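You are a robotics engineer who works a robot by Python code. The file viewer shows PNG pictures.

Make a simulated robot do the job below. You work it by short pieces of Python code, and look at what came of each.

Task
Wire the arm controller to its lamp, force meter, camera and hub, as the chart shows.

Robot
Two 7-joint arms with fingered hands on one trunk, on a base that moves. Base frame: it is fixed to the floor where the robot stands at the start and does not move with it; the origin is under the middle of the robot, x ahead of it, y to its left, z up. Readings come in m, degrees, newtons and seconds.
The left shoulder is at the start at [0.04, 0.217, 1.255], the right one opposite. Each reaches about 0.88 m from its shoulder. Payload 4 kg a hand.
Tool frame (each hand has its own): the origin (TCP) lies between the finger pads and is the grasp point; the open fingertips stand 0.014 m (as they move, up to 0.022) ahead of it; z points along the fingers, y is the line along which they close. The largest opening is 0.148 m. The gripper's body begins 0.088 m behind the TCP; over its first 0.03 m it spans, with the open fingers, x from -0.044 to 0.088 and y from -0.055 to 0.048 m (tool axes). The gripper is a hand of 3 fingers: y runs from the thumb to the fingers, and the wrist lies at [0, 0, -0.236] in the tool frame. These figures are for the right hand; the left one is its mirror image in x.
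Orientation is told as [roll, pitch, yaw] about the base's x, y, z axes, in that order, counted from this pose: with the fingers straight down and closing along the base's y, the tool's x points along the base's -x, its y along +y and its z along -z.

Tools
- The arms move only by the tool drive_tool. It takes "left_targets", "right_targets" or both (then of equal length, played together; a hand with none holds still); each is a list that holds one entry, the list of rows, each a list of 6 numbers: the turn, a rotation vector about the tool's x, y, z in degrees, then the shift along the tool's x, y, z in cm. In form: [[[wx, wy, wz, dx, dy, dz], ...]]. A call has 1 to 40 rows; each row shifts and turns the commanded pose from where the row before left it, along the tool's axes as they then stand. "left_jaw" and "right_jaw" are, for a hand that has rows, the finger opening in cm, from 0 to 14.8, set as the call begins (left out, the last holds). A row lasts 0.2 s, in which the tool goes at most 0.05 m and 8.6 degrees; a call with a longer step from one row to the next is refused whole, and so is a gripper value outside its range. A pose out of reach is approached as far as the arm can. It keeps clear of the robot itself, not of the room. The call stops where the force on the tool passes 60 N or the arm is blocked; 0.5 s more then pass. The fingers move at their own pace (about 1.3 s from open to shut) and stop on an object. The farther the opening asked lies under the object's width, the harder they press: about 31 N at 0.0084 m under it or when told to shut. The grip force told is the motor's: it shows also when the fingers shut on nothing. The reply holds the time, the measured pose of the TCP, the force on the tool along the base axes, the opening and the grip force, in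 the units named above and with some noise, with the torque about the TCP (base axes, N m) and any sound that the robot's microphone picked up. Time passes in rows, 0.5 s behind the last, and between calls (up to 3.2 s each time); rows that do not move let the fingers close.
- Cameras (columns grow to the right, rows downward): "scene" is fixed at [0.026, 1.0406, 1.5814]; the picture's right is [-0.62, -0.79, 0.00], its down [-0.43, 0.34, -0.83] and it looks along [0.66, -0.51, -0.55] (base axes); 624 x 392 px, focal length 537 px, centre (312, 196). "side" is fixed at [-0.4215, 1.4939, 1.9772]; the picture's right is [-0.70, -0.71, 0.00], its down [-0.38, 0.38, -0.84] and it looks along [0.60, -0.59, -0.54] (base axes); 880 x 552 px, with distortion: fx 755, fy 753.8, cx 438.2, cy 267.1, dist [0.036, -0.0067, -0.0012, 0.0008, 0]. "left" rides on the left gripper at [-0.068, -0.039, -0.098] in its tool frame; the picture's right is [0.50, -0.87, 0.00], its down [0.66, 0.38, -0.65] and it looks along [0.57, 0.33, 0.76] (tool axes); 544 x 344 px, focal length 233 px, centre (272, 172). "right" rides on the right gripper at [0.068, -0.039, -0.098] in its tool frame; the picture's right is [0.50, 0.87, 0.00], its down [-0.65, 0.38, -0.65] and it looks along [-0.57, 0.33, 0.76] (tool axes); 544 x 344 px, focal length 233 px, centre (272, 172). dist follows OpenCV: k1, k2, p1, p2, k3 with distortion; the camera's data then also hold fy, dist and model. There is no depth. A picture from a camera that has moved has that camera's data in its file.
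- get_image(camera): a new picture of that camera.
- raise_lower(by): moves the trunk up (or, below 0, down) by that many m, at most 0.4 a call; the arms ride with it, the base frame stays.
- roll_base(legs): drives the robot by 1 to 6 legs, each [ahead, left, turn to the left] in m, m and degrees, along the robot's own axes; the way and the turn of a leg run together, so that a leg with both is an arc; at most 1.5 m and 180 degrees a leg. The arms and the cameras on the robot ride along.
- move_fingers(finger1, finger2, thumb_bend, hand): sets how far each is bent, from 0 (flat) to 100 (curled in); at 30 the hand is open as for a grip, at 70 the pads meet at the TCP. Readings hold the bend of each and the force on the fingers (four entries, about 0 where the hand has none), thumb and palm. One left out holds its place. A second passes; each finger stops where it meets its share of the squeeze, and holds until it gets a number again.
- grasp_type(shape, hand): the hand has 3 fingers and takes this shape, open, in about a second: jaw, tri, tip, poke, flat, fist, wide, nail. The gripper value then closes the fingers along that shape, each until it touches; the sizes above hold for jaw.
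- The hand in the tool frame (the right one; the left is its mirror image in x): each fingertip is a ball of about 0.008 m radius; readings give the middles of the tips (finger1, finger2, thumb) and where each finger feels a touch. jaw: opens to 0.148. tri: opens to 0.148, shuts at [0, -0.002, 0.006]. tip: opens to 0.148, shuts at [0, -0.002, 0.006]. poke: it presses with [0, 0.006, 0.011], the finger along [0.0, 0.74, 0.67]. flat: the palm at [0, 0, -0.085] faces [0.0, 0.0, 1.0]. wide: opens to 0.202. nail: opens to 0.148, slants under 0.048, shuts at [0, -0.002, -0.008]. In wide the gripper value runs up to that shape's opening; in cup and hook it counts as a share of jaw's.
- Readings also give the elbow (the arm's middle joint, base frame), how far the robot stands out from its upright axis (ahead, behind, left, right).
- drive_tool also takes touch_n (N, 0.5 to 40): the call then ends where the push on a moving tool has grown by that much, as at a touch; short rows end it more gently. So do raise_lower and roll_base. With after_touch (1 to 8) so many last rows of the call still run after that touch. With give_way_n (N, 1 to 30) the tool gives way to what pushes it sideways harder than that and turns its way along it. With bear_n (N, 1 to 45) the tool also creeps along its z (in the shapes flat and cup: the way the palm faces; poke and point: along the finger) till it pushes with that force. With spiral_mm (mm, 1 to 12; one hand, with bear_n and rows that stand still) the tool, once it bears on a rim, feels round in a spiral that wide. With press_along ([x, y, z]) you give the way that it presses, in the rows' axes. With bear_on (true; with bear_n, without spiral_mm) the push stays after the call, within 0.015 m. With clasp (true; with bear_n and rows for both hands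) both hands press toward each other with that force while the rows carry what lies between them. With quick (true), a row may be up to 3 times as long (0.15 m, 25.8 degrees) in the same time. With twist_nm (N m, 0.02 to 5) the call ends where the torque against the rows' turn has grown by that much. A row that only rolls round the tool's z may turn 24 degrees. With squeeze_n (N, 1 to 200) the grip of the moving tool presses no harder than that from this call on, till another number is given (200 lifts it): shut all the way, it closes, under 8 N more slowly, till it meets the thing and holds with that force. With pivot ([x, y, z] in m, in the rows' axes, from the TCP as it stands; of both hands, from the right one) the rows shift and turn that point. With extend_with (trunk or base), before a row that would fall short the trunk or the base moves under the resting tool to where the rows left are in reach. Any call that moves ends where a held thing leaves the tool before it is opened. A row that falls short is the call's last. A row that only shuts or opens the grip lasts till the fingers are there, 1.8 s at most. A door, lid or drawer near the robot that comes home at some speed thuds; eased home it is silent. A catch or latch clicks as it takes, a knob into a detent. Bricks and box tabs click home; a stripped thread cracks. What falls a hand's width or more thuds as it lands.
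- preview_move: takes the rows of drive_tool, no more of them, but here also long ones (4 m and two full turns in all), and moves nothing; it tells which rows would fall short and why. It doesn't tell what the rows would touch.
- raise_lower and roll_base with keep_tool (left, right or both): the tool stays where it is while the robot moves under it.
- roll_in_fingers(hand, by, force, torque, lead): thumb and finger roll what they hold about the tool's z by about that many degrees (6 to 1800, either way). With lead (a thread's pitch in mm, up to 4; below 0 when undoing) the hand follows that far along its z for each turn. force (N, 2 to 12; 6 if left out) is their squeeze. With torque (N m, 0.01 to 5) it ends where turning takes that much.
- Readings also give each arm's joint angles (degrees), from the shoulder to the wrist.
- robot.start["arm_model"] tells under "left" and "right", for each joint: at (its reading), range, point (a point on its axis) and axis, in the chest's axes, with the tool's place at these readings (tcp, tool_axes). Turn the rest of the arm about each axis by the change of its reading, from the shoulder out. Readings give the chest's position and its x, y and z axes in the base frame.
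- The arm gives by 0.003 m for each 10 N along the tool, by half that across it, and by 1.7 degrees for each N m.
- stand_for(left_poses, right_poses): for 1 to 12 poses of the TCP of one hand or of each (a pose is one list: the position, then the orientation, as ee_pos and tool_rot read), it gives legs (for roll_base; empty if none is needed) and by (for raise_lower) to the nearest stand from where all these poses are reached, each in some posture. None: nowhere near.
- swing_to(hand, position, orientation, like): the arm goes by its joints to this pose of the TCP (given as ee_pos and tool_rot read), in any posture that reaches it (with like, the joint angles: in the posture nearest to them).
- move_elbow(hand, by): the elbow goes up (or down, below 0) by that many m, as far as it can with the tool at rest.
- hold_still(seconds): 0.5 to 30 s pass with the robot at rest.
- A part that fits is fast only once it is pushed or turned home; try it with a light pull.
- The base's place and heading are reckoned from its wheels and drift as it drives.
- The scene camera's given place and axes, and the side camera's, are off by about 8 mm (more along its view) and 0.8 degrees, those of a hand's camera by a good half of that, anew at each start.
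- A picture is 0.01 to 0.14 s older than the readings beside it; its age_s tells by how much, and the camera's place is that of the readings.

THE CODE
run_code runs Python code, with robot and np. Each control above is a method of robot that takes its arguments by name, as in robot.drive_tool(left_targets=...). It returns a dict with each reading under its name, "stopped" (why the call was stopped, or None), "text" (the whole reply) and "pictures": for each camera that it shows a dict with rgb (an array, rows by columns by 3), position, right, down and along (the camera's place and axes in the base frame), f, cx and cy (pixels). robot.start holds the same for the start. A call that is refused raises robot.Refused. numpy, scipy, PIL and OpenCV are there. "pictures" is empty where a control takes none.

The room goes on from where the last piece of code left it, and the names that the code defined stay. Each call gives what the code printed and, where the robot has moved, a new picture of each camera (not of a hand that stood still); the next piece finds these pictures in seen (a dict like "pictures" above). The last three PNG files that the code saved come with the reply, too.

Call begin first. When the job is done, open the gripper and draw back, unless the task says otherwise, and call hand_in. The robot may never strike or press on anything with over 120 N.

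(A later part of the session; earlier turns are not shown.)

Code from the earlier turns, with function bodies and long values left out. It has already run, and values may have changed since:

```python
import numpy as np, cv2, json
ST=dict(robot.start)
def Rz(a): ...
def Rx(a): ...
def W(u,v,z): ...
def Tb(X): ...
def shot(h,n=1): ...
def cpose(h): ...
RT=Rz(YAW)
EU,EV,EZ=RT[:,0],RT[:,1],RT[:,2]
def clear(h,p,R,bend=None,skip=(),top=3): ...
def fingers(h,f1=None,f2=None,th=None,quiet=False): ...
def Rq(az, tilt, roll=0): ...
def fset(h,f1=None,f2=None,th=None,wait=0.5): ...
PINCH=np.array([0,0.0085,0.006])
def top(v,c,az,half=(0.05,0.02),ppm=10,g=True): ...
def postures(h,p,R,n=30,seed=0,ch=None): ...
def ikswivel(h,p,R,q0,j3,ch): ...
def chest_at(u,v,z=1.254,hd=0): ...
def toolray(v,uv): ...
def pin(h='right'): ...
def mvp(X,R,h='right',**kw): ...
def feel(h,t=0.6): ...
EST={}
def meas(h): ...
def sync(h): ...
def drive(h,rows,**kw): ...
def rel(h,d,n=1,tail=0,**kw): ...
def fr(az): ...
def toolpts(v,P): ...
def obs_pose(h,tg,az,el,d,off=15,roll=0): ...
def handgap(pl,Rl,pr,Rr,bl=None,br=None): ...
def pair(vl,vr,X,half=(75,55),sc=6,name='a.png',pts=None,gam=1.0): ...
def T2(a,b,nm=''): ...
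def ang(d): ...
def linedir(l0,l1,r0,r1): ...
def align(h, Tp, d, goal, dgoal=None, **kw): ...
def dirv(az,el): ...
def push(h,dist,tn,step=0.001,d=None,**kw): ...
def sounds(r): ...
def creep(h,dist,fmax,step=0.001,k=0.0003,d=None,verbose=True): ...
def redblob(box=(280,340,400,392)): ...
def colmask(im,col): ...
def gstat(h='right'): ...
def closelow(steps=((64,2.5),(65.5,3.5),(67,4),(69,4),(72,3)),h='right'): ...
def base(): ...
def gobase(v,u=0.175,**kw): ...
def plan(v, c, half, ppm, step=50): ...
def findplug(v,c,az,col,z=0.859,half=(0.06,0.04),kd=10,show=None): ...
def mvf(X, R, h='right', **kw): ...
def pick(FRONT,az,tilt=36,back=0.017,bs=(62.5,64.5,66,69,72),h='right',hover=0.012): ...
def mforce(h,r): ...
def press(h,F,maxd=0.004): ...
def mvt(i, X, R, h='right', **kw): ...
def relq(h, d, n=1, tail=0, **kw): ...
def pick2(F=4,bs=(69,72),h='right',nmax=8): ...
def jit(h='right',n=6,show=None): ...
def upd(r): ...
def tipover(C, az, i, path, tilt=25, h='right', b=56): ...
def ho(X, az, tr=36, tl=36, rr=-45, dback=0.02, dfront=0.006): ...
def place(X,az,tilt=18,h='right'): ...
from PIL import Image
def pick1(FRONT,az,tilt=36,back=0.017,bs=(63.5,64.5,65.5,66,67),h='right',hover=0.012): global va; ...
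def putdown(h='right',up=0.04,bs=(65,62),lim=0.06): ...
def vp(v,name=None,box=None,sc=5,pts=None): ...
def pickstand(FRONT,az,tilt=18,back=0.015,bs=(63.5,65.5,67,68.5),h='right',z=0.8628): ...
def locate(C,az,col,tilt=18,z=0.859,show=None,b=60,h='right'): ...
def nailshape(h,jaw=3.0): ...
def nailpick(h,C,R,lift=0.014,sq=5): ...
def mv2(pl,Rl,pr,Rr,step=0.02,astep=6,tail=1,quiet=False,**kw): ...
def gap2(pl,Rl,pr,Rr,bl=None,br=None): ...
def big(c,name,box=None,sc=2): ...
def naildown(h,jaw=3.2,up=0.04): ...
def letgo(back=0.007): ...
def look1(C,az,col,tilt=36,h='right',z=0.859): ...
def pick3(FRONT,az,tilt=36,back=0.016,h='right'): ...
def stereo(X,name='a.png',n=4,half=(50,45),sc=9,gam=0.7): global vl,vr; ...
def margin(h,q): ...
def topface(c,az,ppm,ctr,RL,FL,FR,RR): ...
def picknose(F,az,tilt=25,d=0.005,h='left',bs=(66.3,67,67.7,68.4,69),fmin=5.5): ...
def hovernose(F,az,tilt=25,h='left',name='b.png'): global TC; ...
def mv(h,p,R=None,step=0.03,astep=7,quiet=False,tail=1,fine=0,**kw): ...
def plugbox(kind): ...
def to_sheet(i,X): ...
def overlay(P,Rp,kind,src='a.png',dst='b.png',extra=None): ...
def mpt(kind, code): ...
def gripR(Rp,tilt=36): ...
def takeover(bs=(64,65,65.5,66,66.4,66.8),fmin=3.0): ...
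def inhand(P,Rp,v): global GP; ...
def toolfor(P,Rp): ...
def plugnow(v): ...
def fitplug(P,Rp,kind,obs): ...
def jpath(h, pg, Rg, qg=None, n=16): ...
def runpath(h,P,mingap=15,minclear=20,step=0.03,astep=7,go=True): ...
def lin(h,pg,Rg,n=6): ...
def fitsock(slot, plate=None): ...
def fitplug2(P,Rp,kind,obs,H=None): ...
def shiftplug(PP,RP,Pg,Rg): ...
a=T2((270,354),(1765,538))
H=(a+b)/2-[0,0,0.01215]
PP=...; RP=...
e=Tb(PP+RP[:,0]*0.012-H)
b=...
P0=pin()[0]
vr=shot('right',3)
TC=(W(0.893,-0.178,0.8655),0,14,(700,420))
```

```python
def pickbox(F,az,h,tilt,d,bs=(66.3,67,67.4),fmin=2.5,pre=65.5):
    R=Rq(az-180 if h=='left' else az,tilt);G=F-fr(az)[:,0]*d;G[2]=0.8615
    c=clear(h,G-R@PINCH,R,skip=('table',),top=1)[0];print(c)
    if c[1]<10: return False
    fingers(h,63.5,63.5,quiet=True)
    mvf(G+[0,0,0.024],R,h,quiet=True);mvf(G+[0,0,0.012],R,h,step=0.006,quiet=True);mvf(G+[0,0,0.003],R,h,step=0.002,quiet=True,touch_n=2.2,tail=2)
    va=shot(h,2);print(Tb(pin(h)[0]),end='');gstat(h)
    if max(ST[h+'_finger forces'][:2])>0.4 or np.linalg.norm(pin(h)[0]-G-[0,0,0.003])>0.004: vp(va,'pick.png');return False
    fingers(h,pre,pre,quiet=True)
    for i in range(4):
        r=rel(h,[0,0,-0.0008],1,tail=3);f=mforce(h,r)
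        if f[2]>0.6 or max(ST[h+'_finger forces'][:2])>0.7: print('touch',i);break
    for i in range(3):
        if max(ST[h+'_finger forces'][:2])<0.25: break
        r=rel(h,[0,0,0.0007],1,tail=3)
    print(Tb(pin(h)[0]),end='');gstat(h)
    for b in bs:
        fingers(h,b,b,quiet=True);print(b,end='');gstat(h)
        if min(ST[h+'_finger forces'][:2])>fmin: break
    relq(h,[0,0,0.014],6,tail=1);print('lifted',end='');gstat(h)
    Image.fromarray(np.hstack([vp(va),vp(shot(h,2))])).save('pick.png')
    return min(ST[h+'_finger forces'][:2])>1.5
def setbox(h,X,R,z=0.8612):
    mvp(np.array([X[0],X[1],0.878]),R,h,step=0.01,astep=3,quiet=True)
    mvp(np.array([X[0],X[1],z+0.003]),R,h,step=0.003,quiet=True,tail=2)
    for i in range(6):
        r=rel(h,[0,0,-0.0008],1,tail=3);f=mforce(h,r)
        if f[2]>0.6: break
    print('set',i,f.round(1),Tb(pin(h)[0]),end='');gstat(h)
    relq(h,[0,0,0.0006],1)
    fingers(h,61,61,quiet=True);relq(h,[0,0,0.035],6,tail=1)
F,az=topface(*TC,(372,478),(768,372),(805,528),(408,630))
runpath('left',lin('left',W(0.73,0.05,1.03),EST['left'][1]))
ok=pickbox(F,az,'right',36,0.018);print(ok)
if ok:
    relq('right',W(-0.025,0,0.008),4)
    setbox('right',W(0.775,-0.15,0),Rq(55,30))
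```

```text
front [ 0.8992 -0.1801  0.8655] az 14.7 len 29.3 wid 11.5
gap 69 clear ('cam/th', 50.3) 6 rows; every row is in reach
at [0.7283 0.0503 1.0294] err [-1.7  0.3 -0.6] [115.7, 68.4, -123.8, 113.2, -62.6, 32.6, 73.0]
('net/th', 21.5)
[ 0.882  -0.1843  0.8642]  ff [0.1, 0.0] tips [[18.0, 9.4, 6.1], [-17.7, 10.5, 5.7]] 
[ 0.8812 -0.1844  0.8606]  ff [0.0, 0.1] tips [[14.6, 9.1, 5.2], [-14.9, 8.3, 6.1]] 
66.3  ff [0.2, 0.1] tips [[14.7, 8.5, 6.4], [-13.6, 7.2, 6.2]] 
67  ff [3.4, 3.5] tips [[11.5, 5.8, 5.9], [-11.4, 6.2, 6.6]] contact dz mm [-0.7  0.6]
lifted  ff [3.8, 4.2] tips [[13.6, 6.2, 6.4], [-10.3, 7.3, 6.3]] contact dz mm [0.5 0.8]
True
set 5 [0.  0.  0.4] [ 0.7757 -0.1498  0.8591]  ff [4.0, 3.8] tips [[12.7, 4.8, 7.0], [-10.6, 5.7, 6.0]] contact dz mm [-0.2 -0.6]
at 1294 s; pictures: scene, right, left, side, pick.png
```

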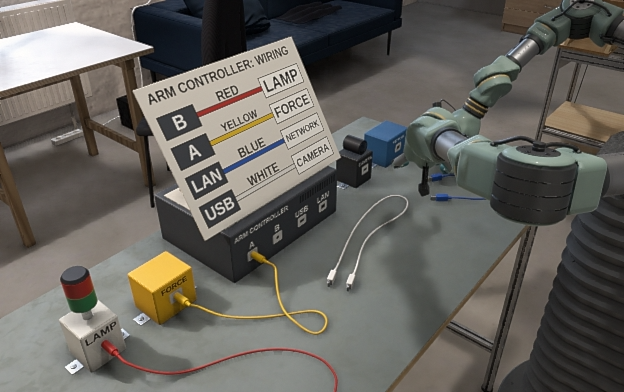

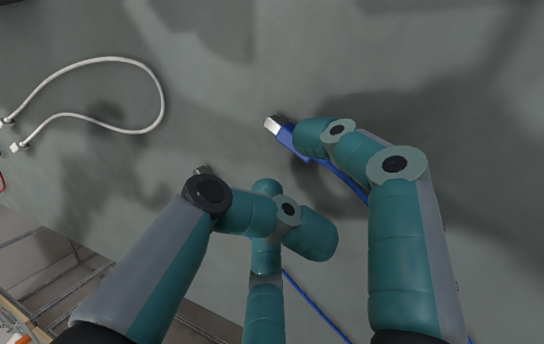

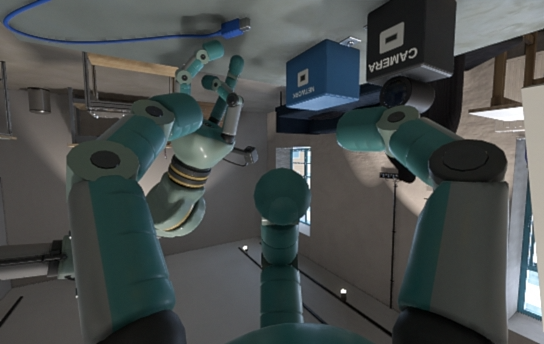

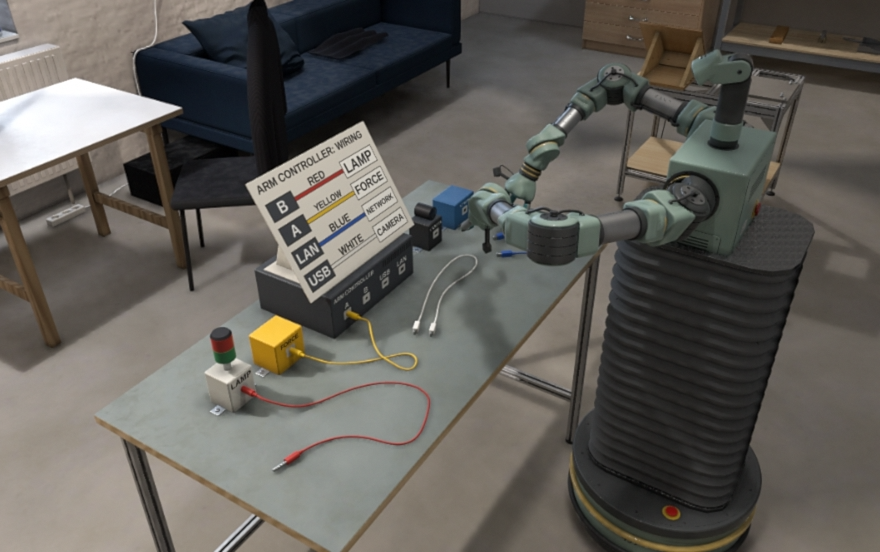

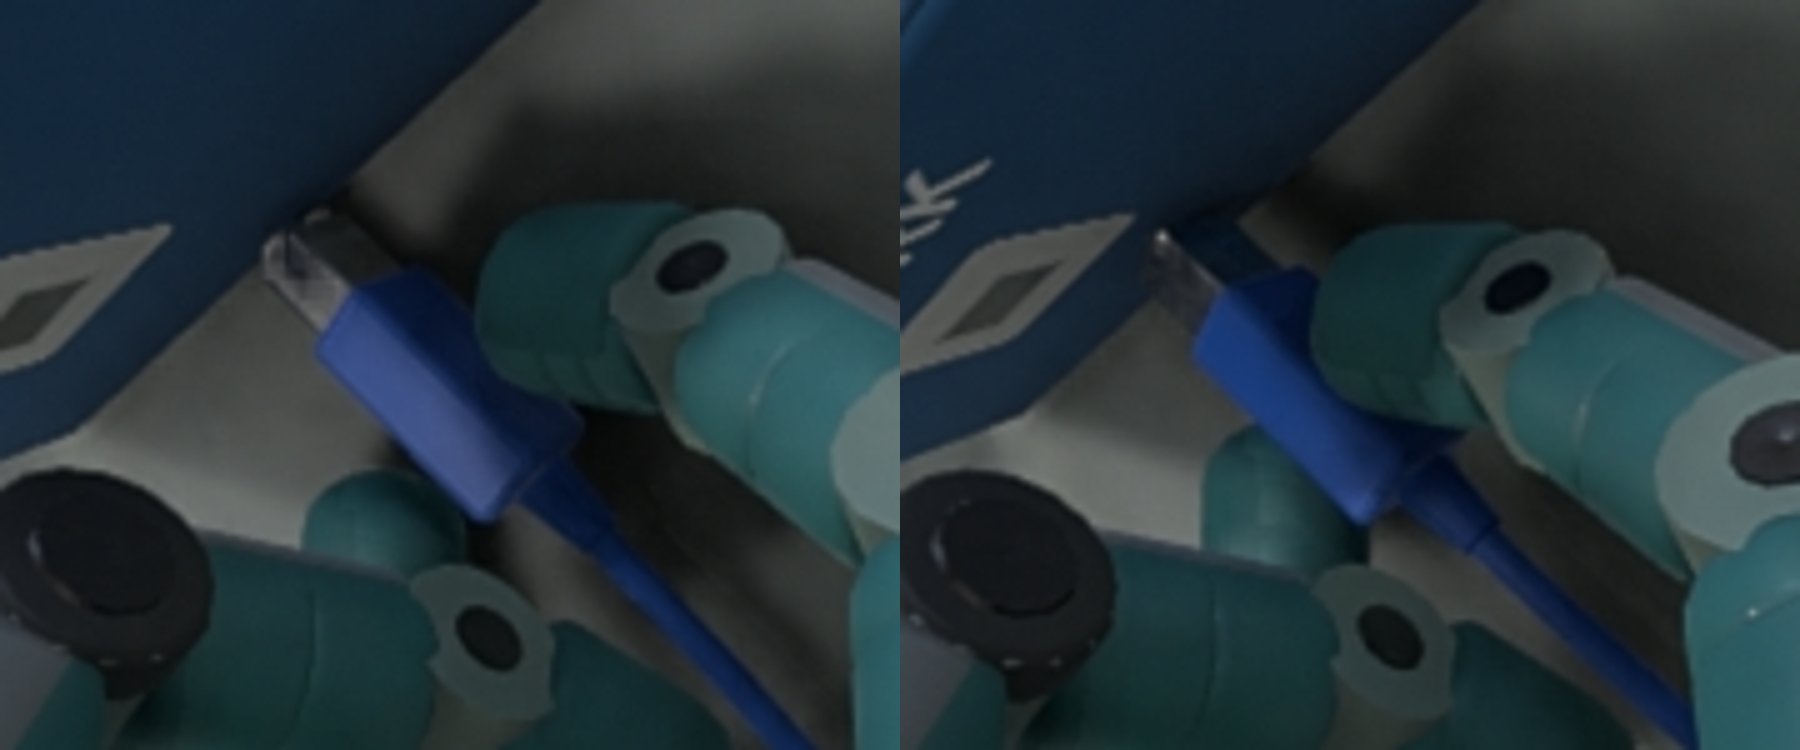

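```python
def left_to_pick(v0):
    # from the observer pose to the nose-side pinch pose, the long way round
    fset('left',None,None,45,1.0);fset('left',60,60,None,2.0);fset('left',None,None,100,2.5)
    R=Rq(-120,25)
    return runpath('left',jpath('left',W(0.74,v0+0.12,1.0),R,[80,30,-90,75,-100,90,-110],n=24),mingap=25)
runpath('right',lin('right',W(0.70,-0.36,1.0),Rq(45,30,20)))
if left_to_pick(-0.135):
    hovernose(W(0.785,-0.136,0.8655),55);print(ST['left_joint angles'])
```

```text
gap 216 clear ('table/f1', 49.2) 12 rows; every row is in reach
at [ 0.6991 -0.3604  0.9995] err [-0.9 -0.4 -0.5] [113.1, 55.9, -119.1, 109.5, -73.9, 53.8, -15.9]
left bend [45.0, 100.0, 40.0] ff [0.0, 0.0, 0.0, 0.1, 0.1, 0.0] gf 0.0 tips [[-46.9, 26.9, 6.3], [-17.4, -9.5, -45.8], [0.9, -42.2, -0.5]] F [-0.1 -0.3 -0.1]
left bend [60.0, 60.0, 45.0] ff [0.0, 0.0, 0.0, 0.1, 0.1, 0.0] gf 0.0 tips [[-22.8, 12.6, 5.2], [22.9, 13.5, 5.4], [0.6, -55.5, 5.8]] F [-0.1  0.   0.1]
left bend [60.0, 60.0, 100.0] ff [0.0, 0.0, 0.0, 0.0, 0.0, 0.1] gf 0.0 tips [[-22.8, 12.6, 5.2], [22.9, 13.5, 5.4], [-0.1, 28.7, -38.7]] F [-0.1 -0.1 -0.1]
goal joints [  94.   37.  -90.   78.  -96.  106. -111.] 0.0
gap 310 clear ('cam/f1', 106.0) 41 rows; every row is in reach
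at [ 0.7418 -0.0169  1.0001] err [ 1.8 -1.9  0.1] [107.4, 34.8, -113.7, 79.4, -75.2, 90.9, -111.5]
('net/f1', 36.8)
[93.6, 12.5, -113.3, 50.6, -73.5, 90.1, -122.2]
at 1320 s; pictures: scene, right, left, side, b.png
```

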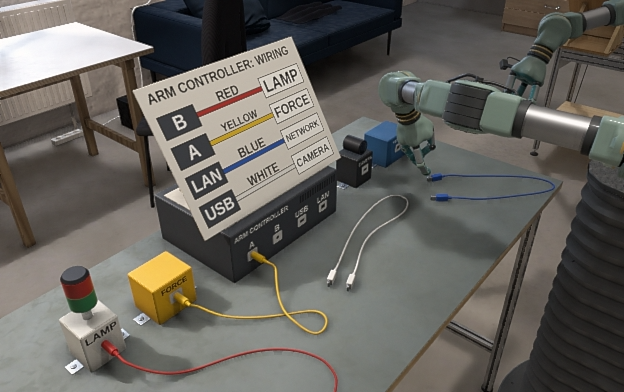

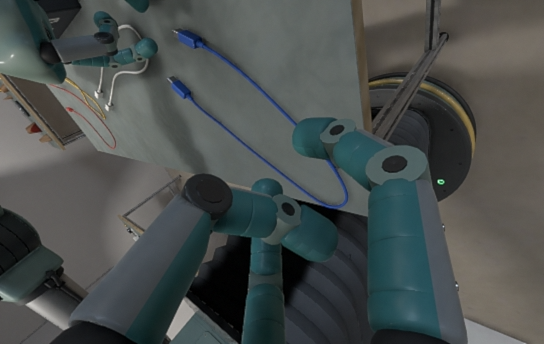

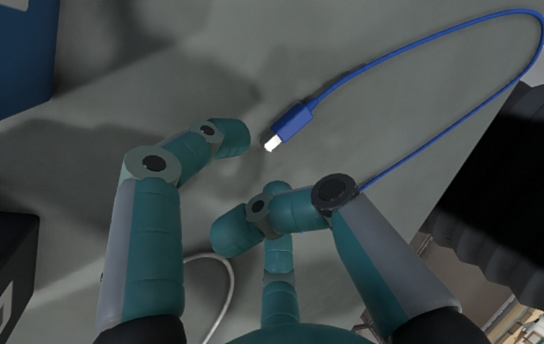

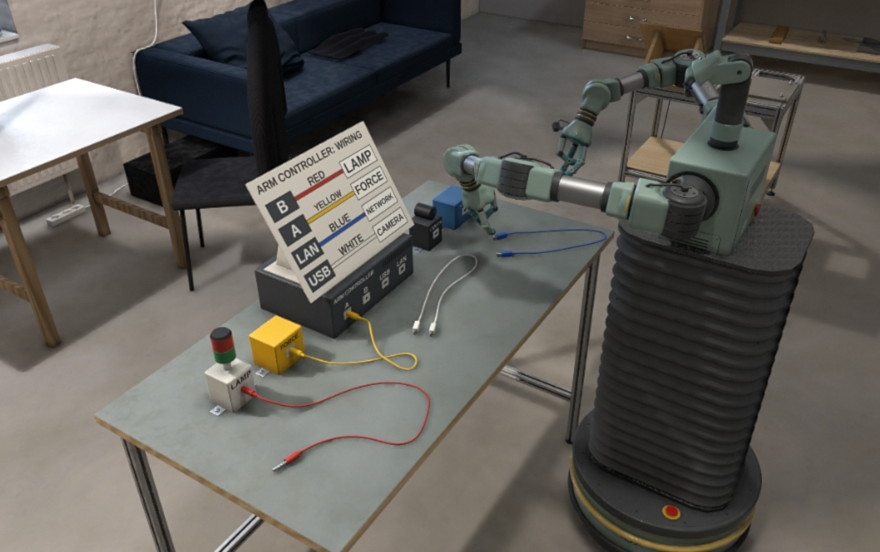

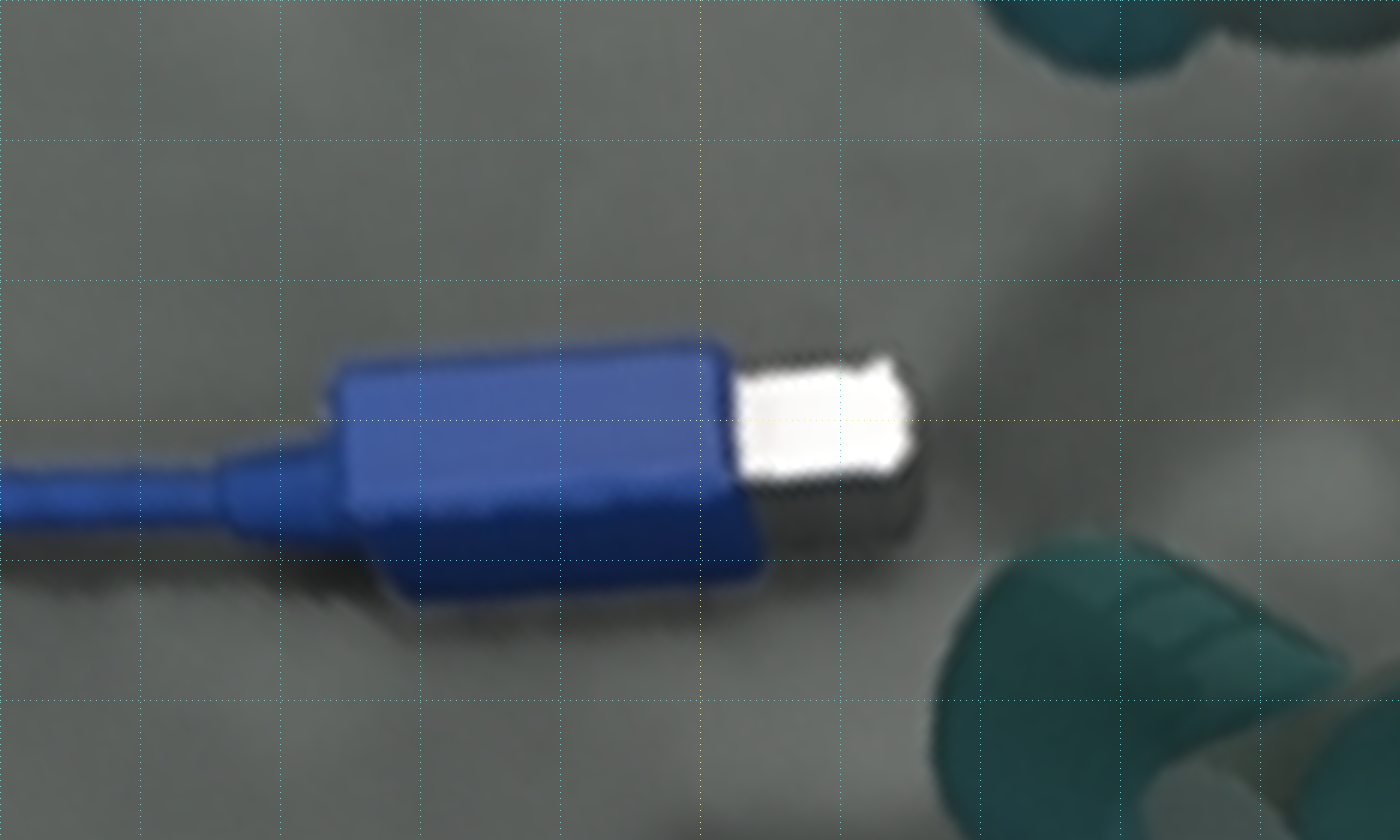

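```python
def present(XH,azh,kind,rr=55):
    global PP,RP
    (pl,Rl),(pr,Rr)=ho(XH,azh,tr=36,tl=25,rr=rr,dback=0.022,dfront=0.005)
    relq('left',[0,0,0.025],5)
    if not runpath('left',lin('left',pl,Rl,10),step=0.008,astep=3): return False
    gstat('left');fingers('right',60,60,quiet=True)
    if not runpath('right',lin('right',pr-Rr[:,2]*0.10,Rr)): return False
    if not runpath('right',lin('right',pr-Rr[:,2]*0.035,Rr),step=0.015): return False
    RP=RT@Rz(azh)@Rx(rr);PP=XH.copy()
    stereo(XH-RP[:,0]*0.012,half=(50,50),sc=9,gam=0.7);overlay(PP,RP,kind);gstat('left');return True
F,az=topface(*TC,(333,362),(724,338),(735,495),(343,525))
if pickbox(F,az,'left',25,0.005): present(W(0.765,-0.145,0.915),48,'lan')
```

```text
front [ 0.786  -0.1341  0.8655] az 58.9 len 28.0 wid 11.2
('net/cam', 53.5)
[ 0.7845 -0.1382  0.865 ]  ff [0.1, 0.0] tips [[-17.9, 11.5, 5.9], [17.9, 10.9, 5.8]] 
[ 0.7831 -0.139   0.8621]  ff [0.0, 0.1] tips [[-15.1, 9.7, 6.1], [15.1, 10.1, 6.2]] 
66.3  ff [0.1, 0.2] tips [[-14.1, 8.2, 6.1], [15.2, 9.4, 5.5]] 
67  ff [3.5, 3.6] tips [[-11.7, 6.2, 7.7], [11.7, 5.6, 6.2]] contact dz mm [ 0.7 -1. ]
lifted  ff [3.7, 3.7] tips [[-12.3, 6.0, 5.3], [11.7, 5.6, 6.2]] contact dz mm [-0.4 -0.2]
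gap 193 clear ('table/f2', 43.2) 20 rows; every row is in reach
at [ 0.7548 -0.15    0.9236] err [ 0.5 -0.9  1.2] [88.0, 35.4, -102.4, 95.2, -82.8, 44.8, -103.2]
  ff [3.7, 3.8] tips [[-12.3, 6.0, 5.3], [11.7, 5.6, 6.2]] contact dz mm [-4.6  3.3]
gap 88 clear ('table/f1', 76.1) 6 rows; every row is in reach
at [ 0.7695 -0.2527  0.9666] err [ 1.1 -0.4 -0.5] [85.2, 37.8, -100.2, 73.5, -42.5, 68.6, -41.0]
gap 31 clear ('table/f1', 46.0) 6 rows; every row is in reach
at [ 0.7614 -0.1942  0.9365] err [-0.6  0.9 -0.4] [82.1, 32.5, -100.0, 75.6, -42.6, 59.1, -35.4]
  ff [3.7, 3.8] tips [[-12.3, 6.0, 5.3], [11.7, 5.6, 6.2]] contact dz mm [-4.   3.6]
at 1346 s; pictures: scene, right, left, side, pick.png, a.png, b.png
```

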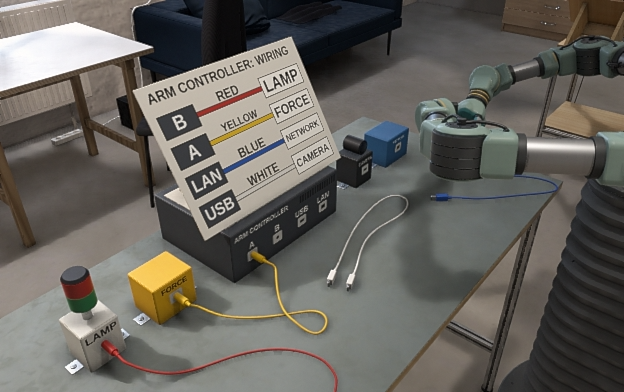

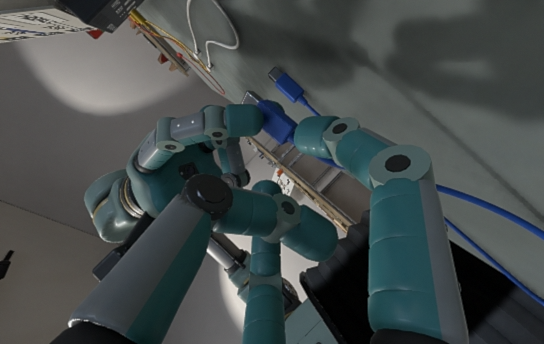

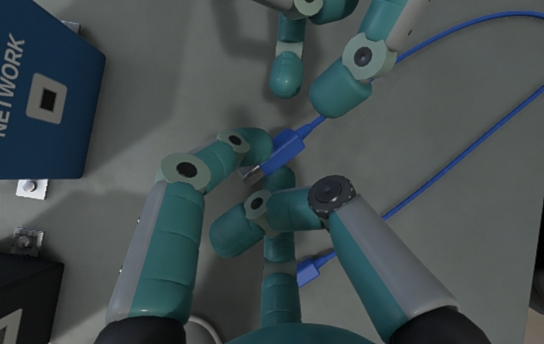

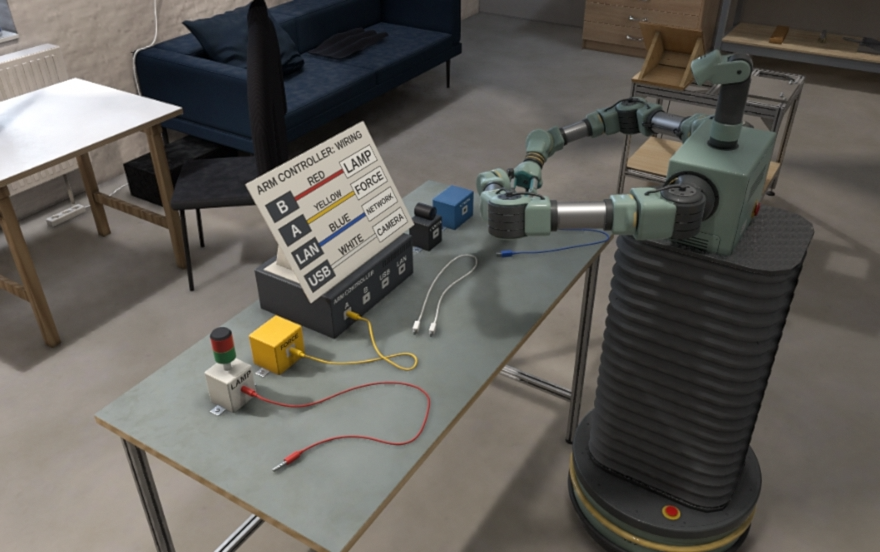

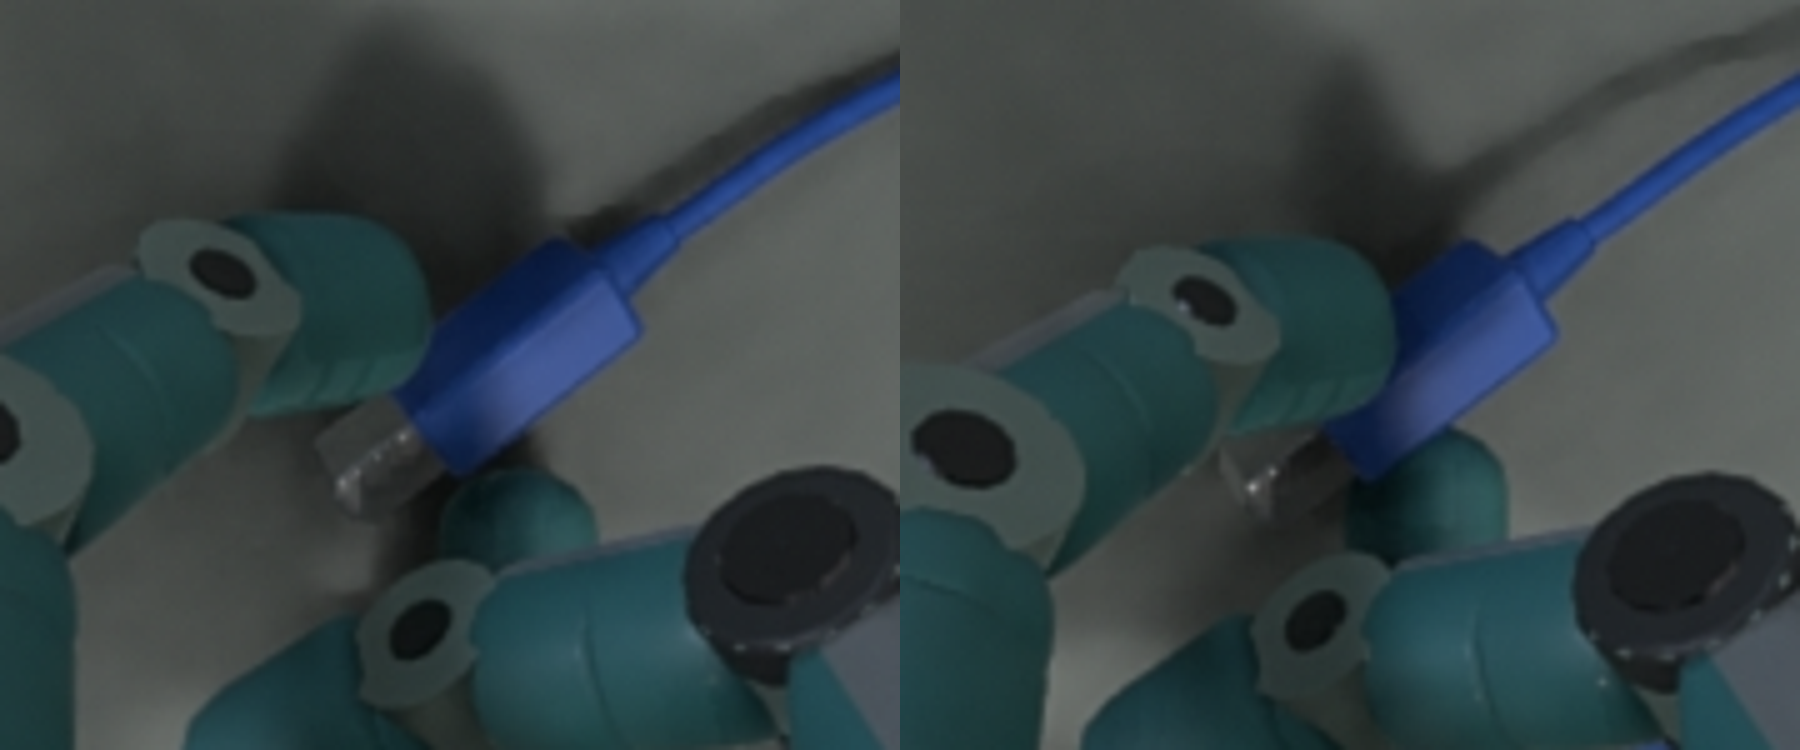

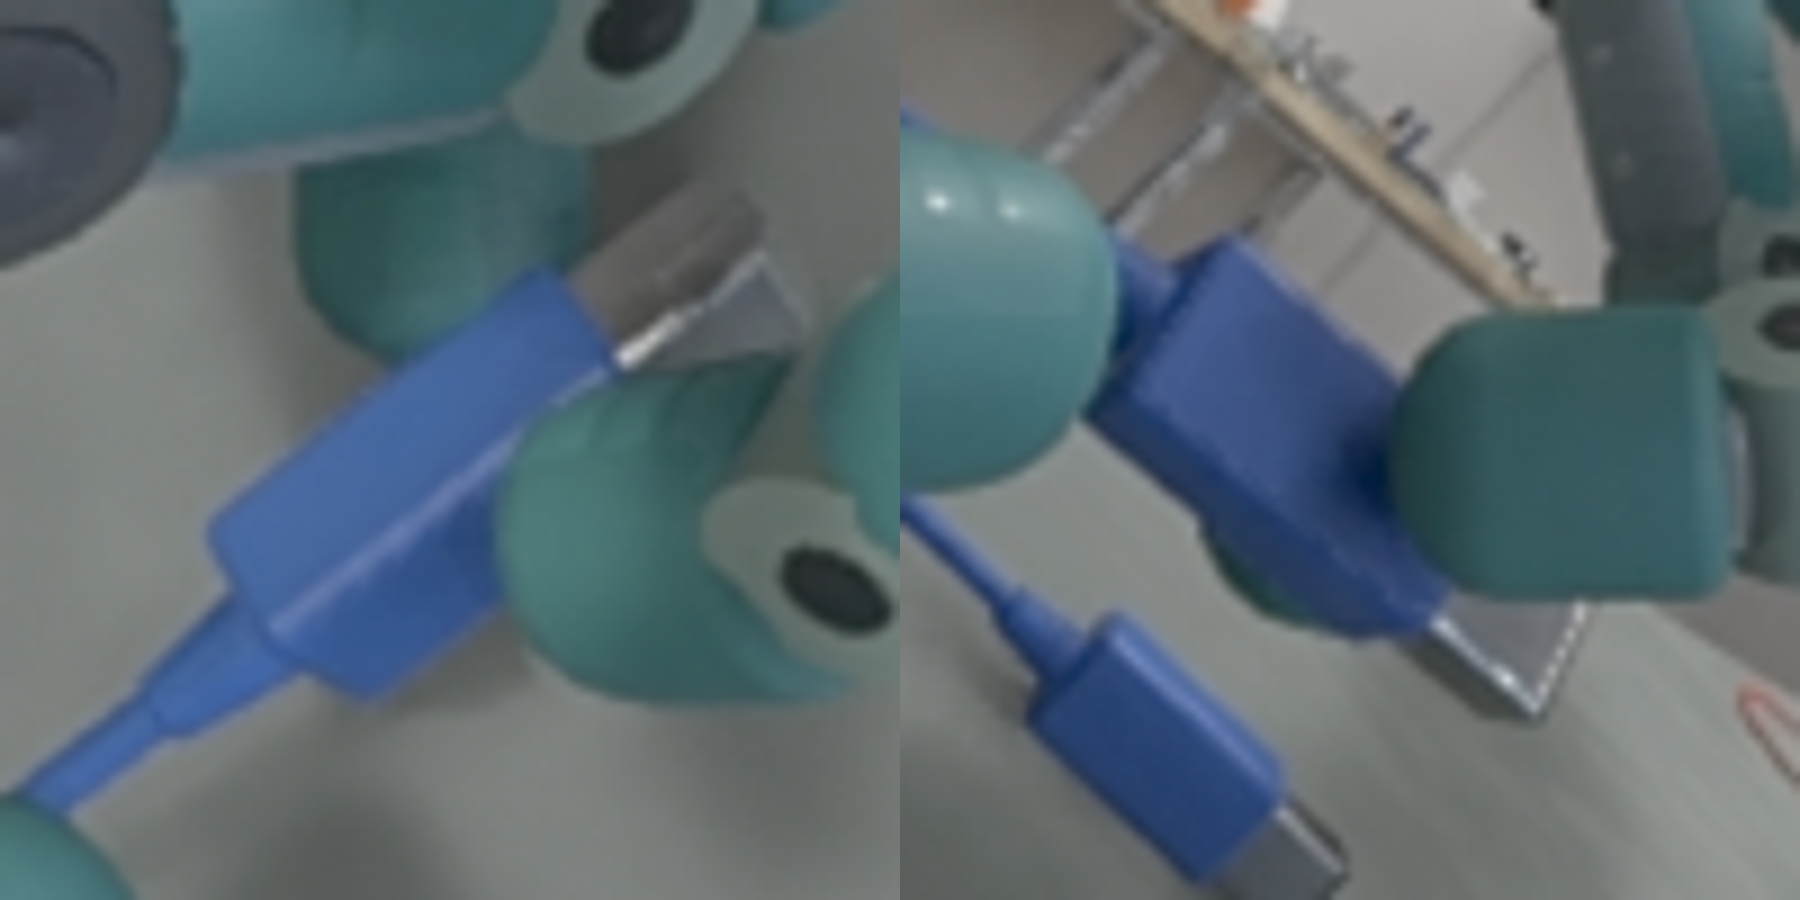

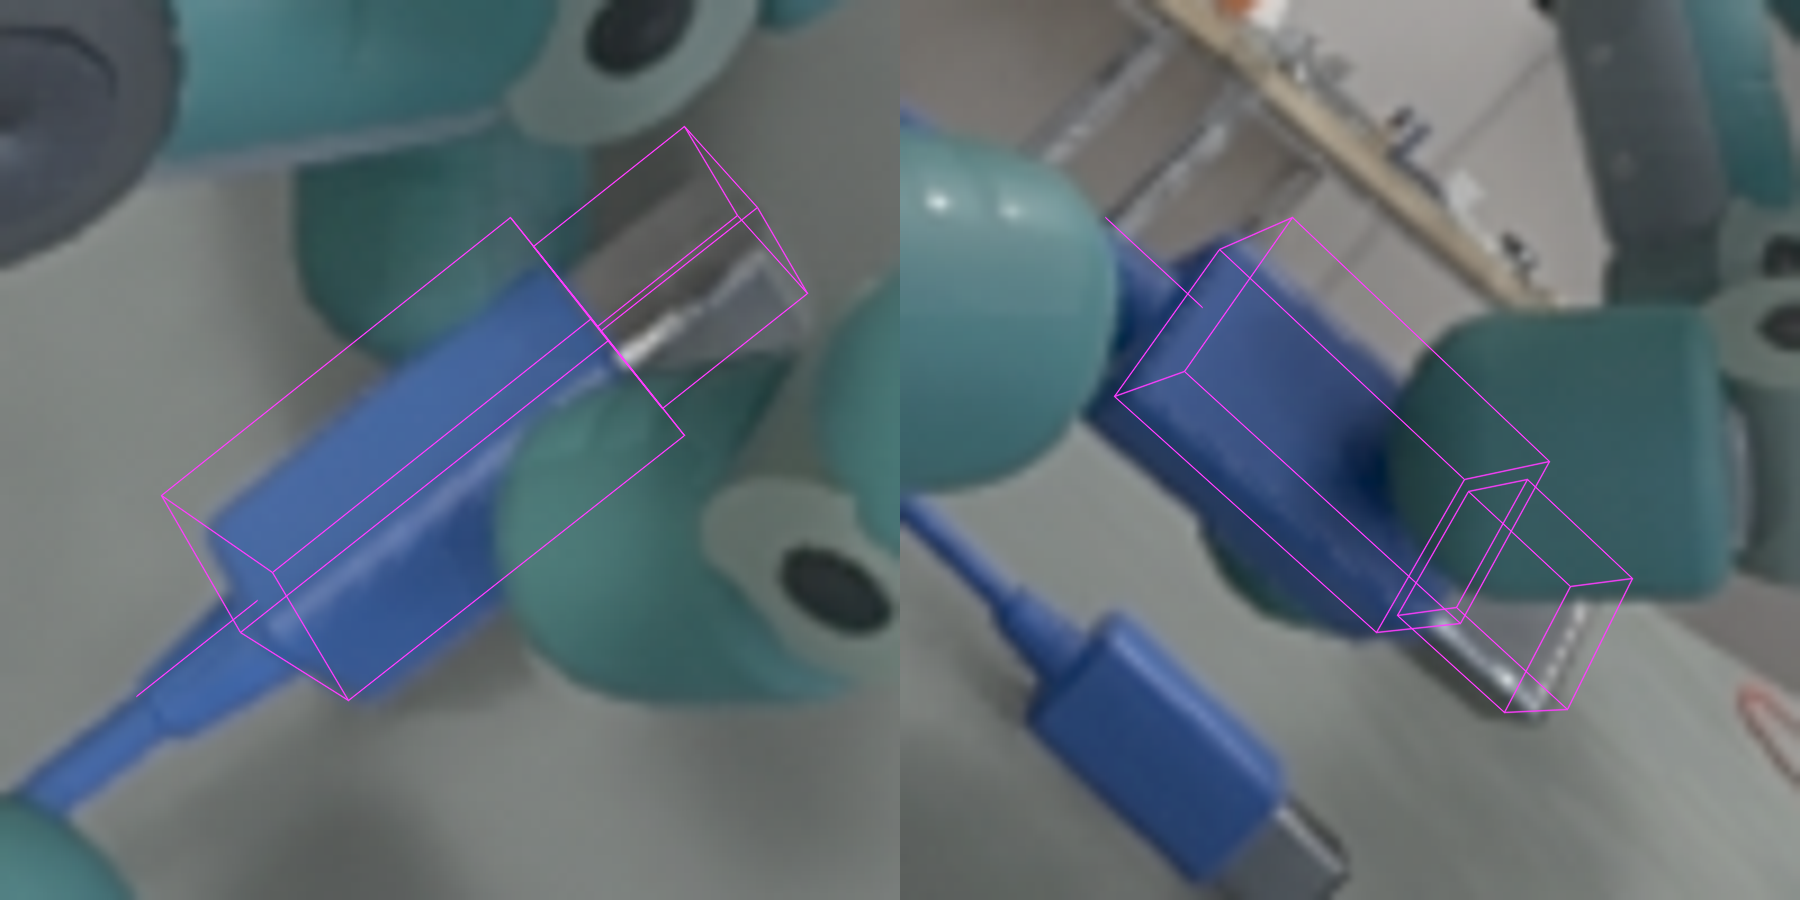

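```python
def moveIn(kind,x=-0.0215,z=-0.0005):
    Rr=gripR(RP);pr=PP+RP@[x,0,z]-Rr@PINCH
    g=handgap(*cpose('left'),pr,Rr,None,[66,66,100]);print('gap',g)
    if g<3: return False
    fingers('right',62.5,62.5,quiet=True)
    mv('right',pr-Rr[:,2]*0.014,Rr,step=0.006,quiet=True)
    mv('right',pr,Rr,step=0.002,tail=2,touch_n=2);gstat('left');gstat('right')
    stereo(PP-RP[:,0]*0.014,half=(50,50),sc=9,gam=0.7);overlay(PP,RP,kind)
PP,RP=fitplug2(PP,RP,'lan',[('r++',(272,632)),('f++',(615,370)),('r+-',(205,530)),('f+-',(548,262)),('r-+',(372,704)),('t++',(762,252)),('e',(162,715)),
  ('r-+',(1128,390)),('r++',(1230,232)),('f--',(1335,642)),('f-+',(1425,632)),('t-+',(1535,712))])
moveIn('lan')
```

```text
epi mm 2.6 scale 1.011 res px [-0.7  1.3  1.   0.2 -0.4 -1.6 -0.8 -0.8  0.5  1.1 -0.2  0.3  0.6 -0.5  0.4 -0.2  0.1  0.5  0.8  0.9 -0.4 -0.2 -1.1 -0.7]
plug roll,pitch,yaw [49.7 19.  44.9] gap 6
right t 1349.8 uvz [ 0.7586 -0.1664  0.9169] F [ 0.3 -0.3 -0.3] err mm [ 0.3 -0.3 -0.6] deg [-0.1 -0.3  0.1] stop None
  ff [3.7, 3.8] tips [[-12.3, 6.0, 5.3], [11.7, 5.6, 6.2]] contact dz mm [-4.   3.7]
  ff [0.0, 0.0] tips [[20.0, 11.1, 6.3], [-19.5, 10.5, 5.6]]
at 1350 s; pictures: scene, right, side, a.png, b.png
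```

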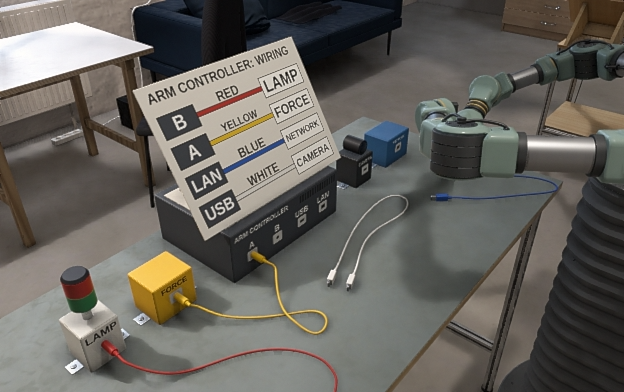

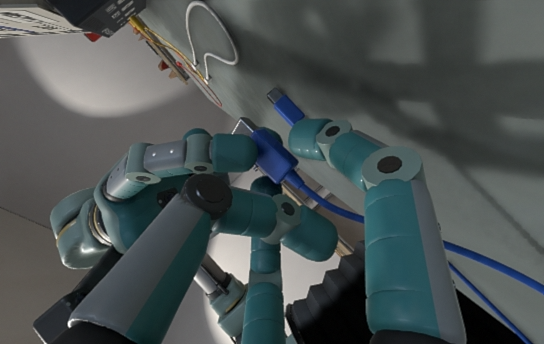

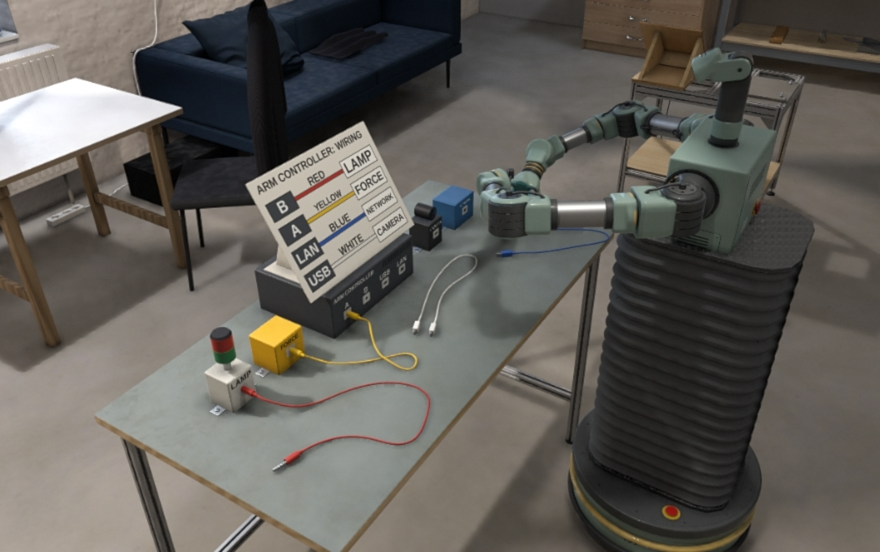

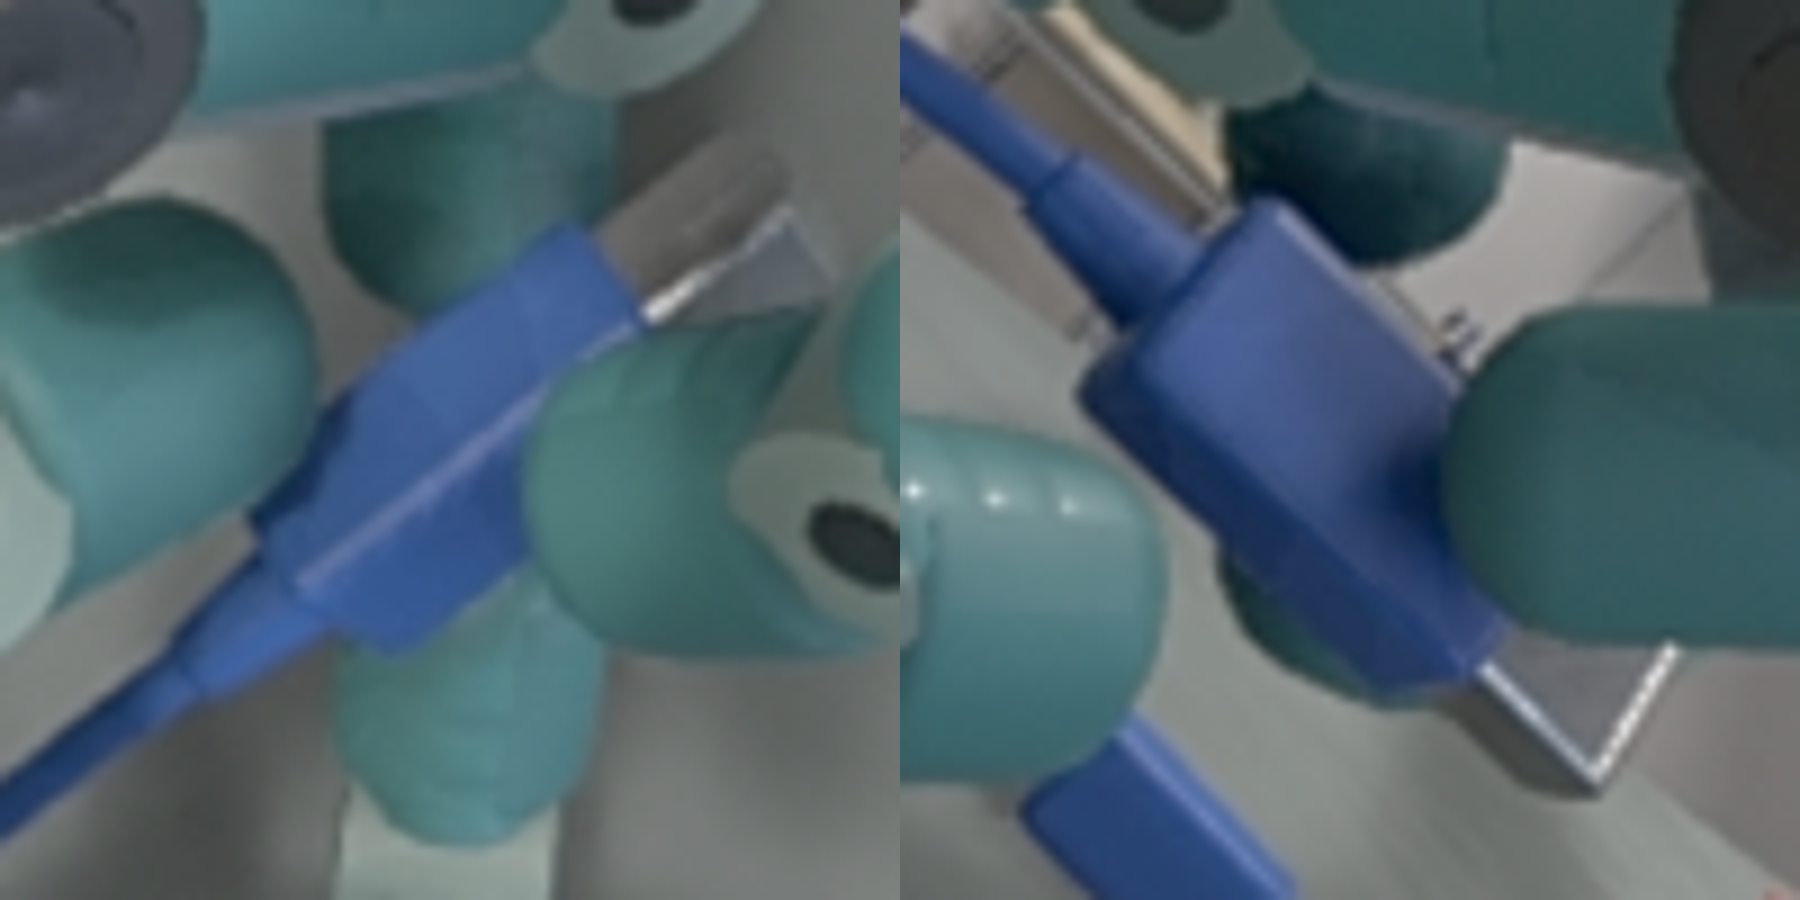

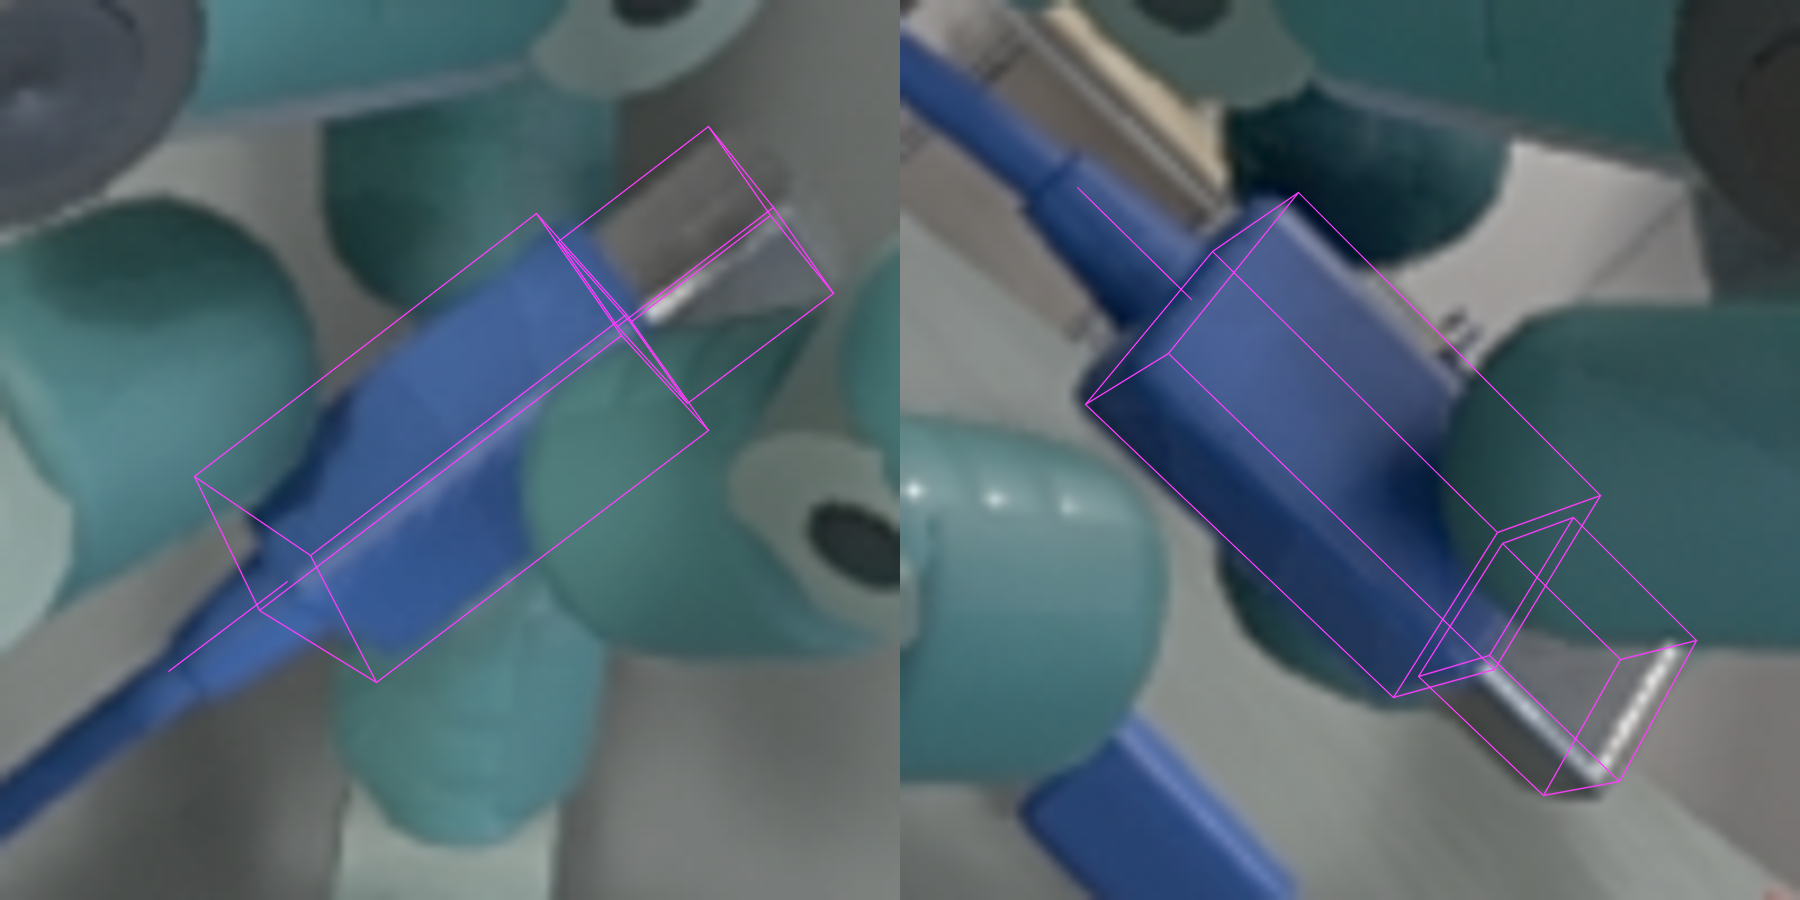

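```python
def takeover(kind,b=66.5):
    fingers('right',64,64,quiet=True);gstat()
    fingers('right',b,b,quiet=True);print('L',ST['left_finger forces'][:2],end='');gstat()
    feel('right',1.0);print('L',ST['left_finger forces'][:2],end='');gstat()
    if min(ST['right_finger forces'][:2])<2:
        stereo(PP-RP[:,0]*0.012,half=(50,50),sc=9,gam=0.7,n=1);return False
    fingers('left',61,61,quiet=True);gstat();feel('right',1.0);gstat()
    stereo(PP-RP[:,0]*0.012,half=(50,50),sc=9,gam=0.7,n=3);return True
print(takeover('lan'))
```

```text
ff [0.0, 0.0] tips [[17.0, 10.1, 5.9], [-17.1, 10.1, 6.3]] 
L [4.3, 3.8]  ff [5.5, 4.8] tips [[13.1, 6.7, 5.7], [-13.7, 7.2, 6.4]] contact dz mm [ 3.6 -4.8]
L [4.4, 3.6]  ff [5.7, 4.8] tips [[14.3, 7.8, 5.6], [-13.7, 7.2, 6.4]] contact dz mm [ 5.4 -4.8]
  ff [5.2, 5.1] tips [[12.6, 6.6, 5.1], [-13.7, 7.2, 6.4]] contact dz mm [ 2.6 -4.8]
  ff [5.3, 5.3] tips [[12.6, 6.6, 5.1], [-13.7, 7.2, 6.4]] contact dz mm [ 3.1 -4.4]
True
at 1355 s; pictures: scene, side, a.png
```

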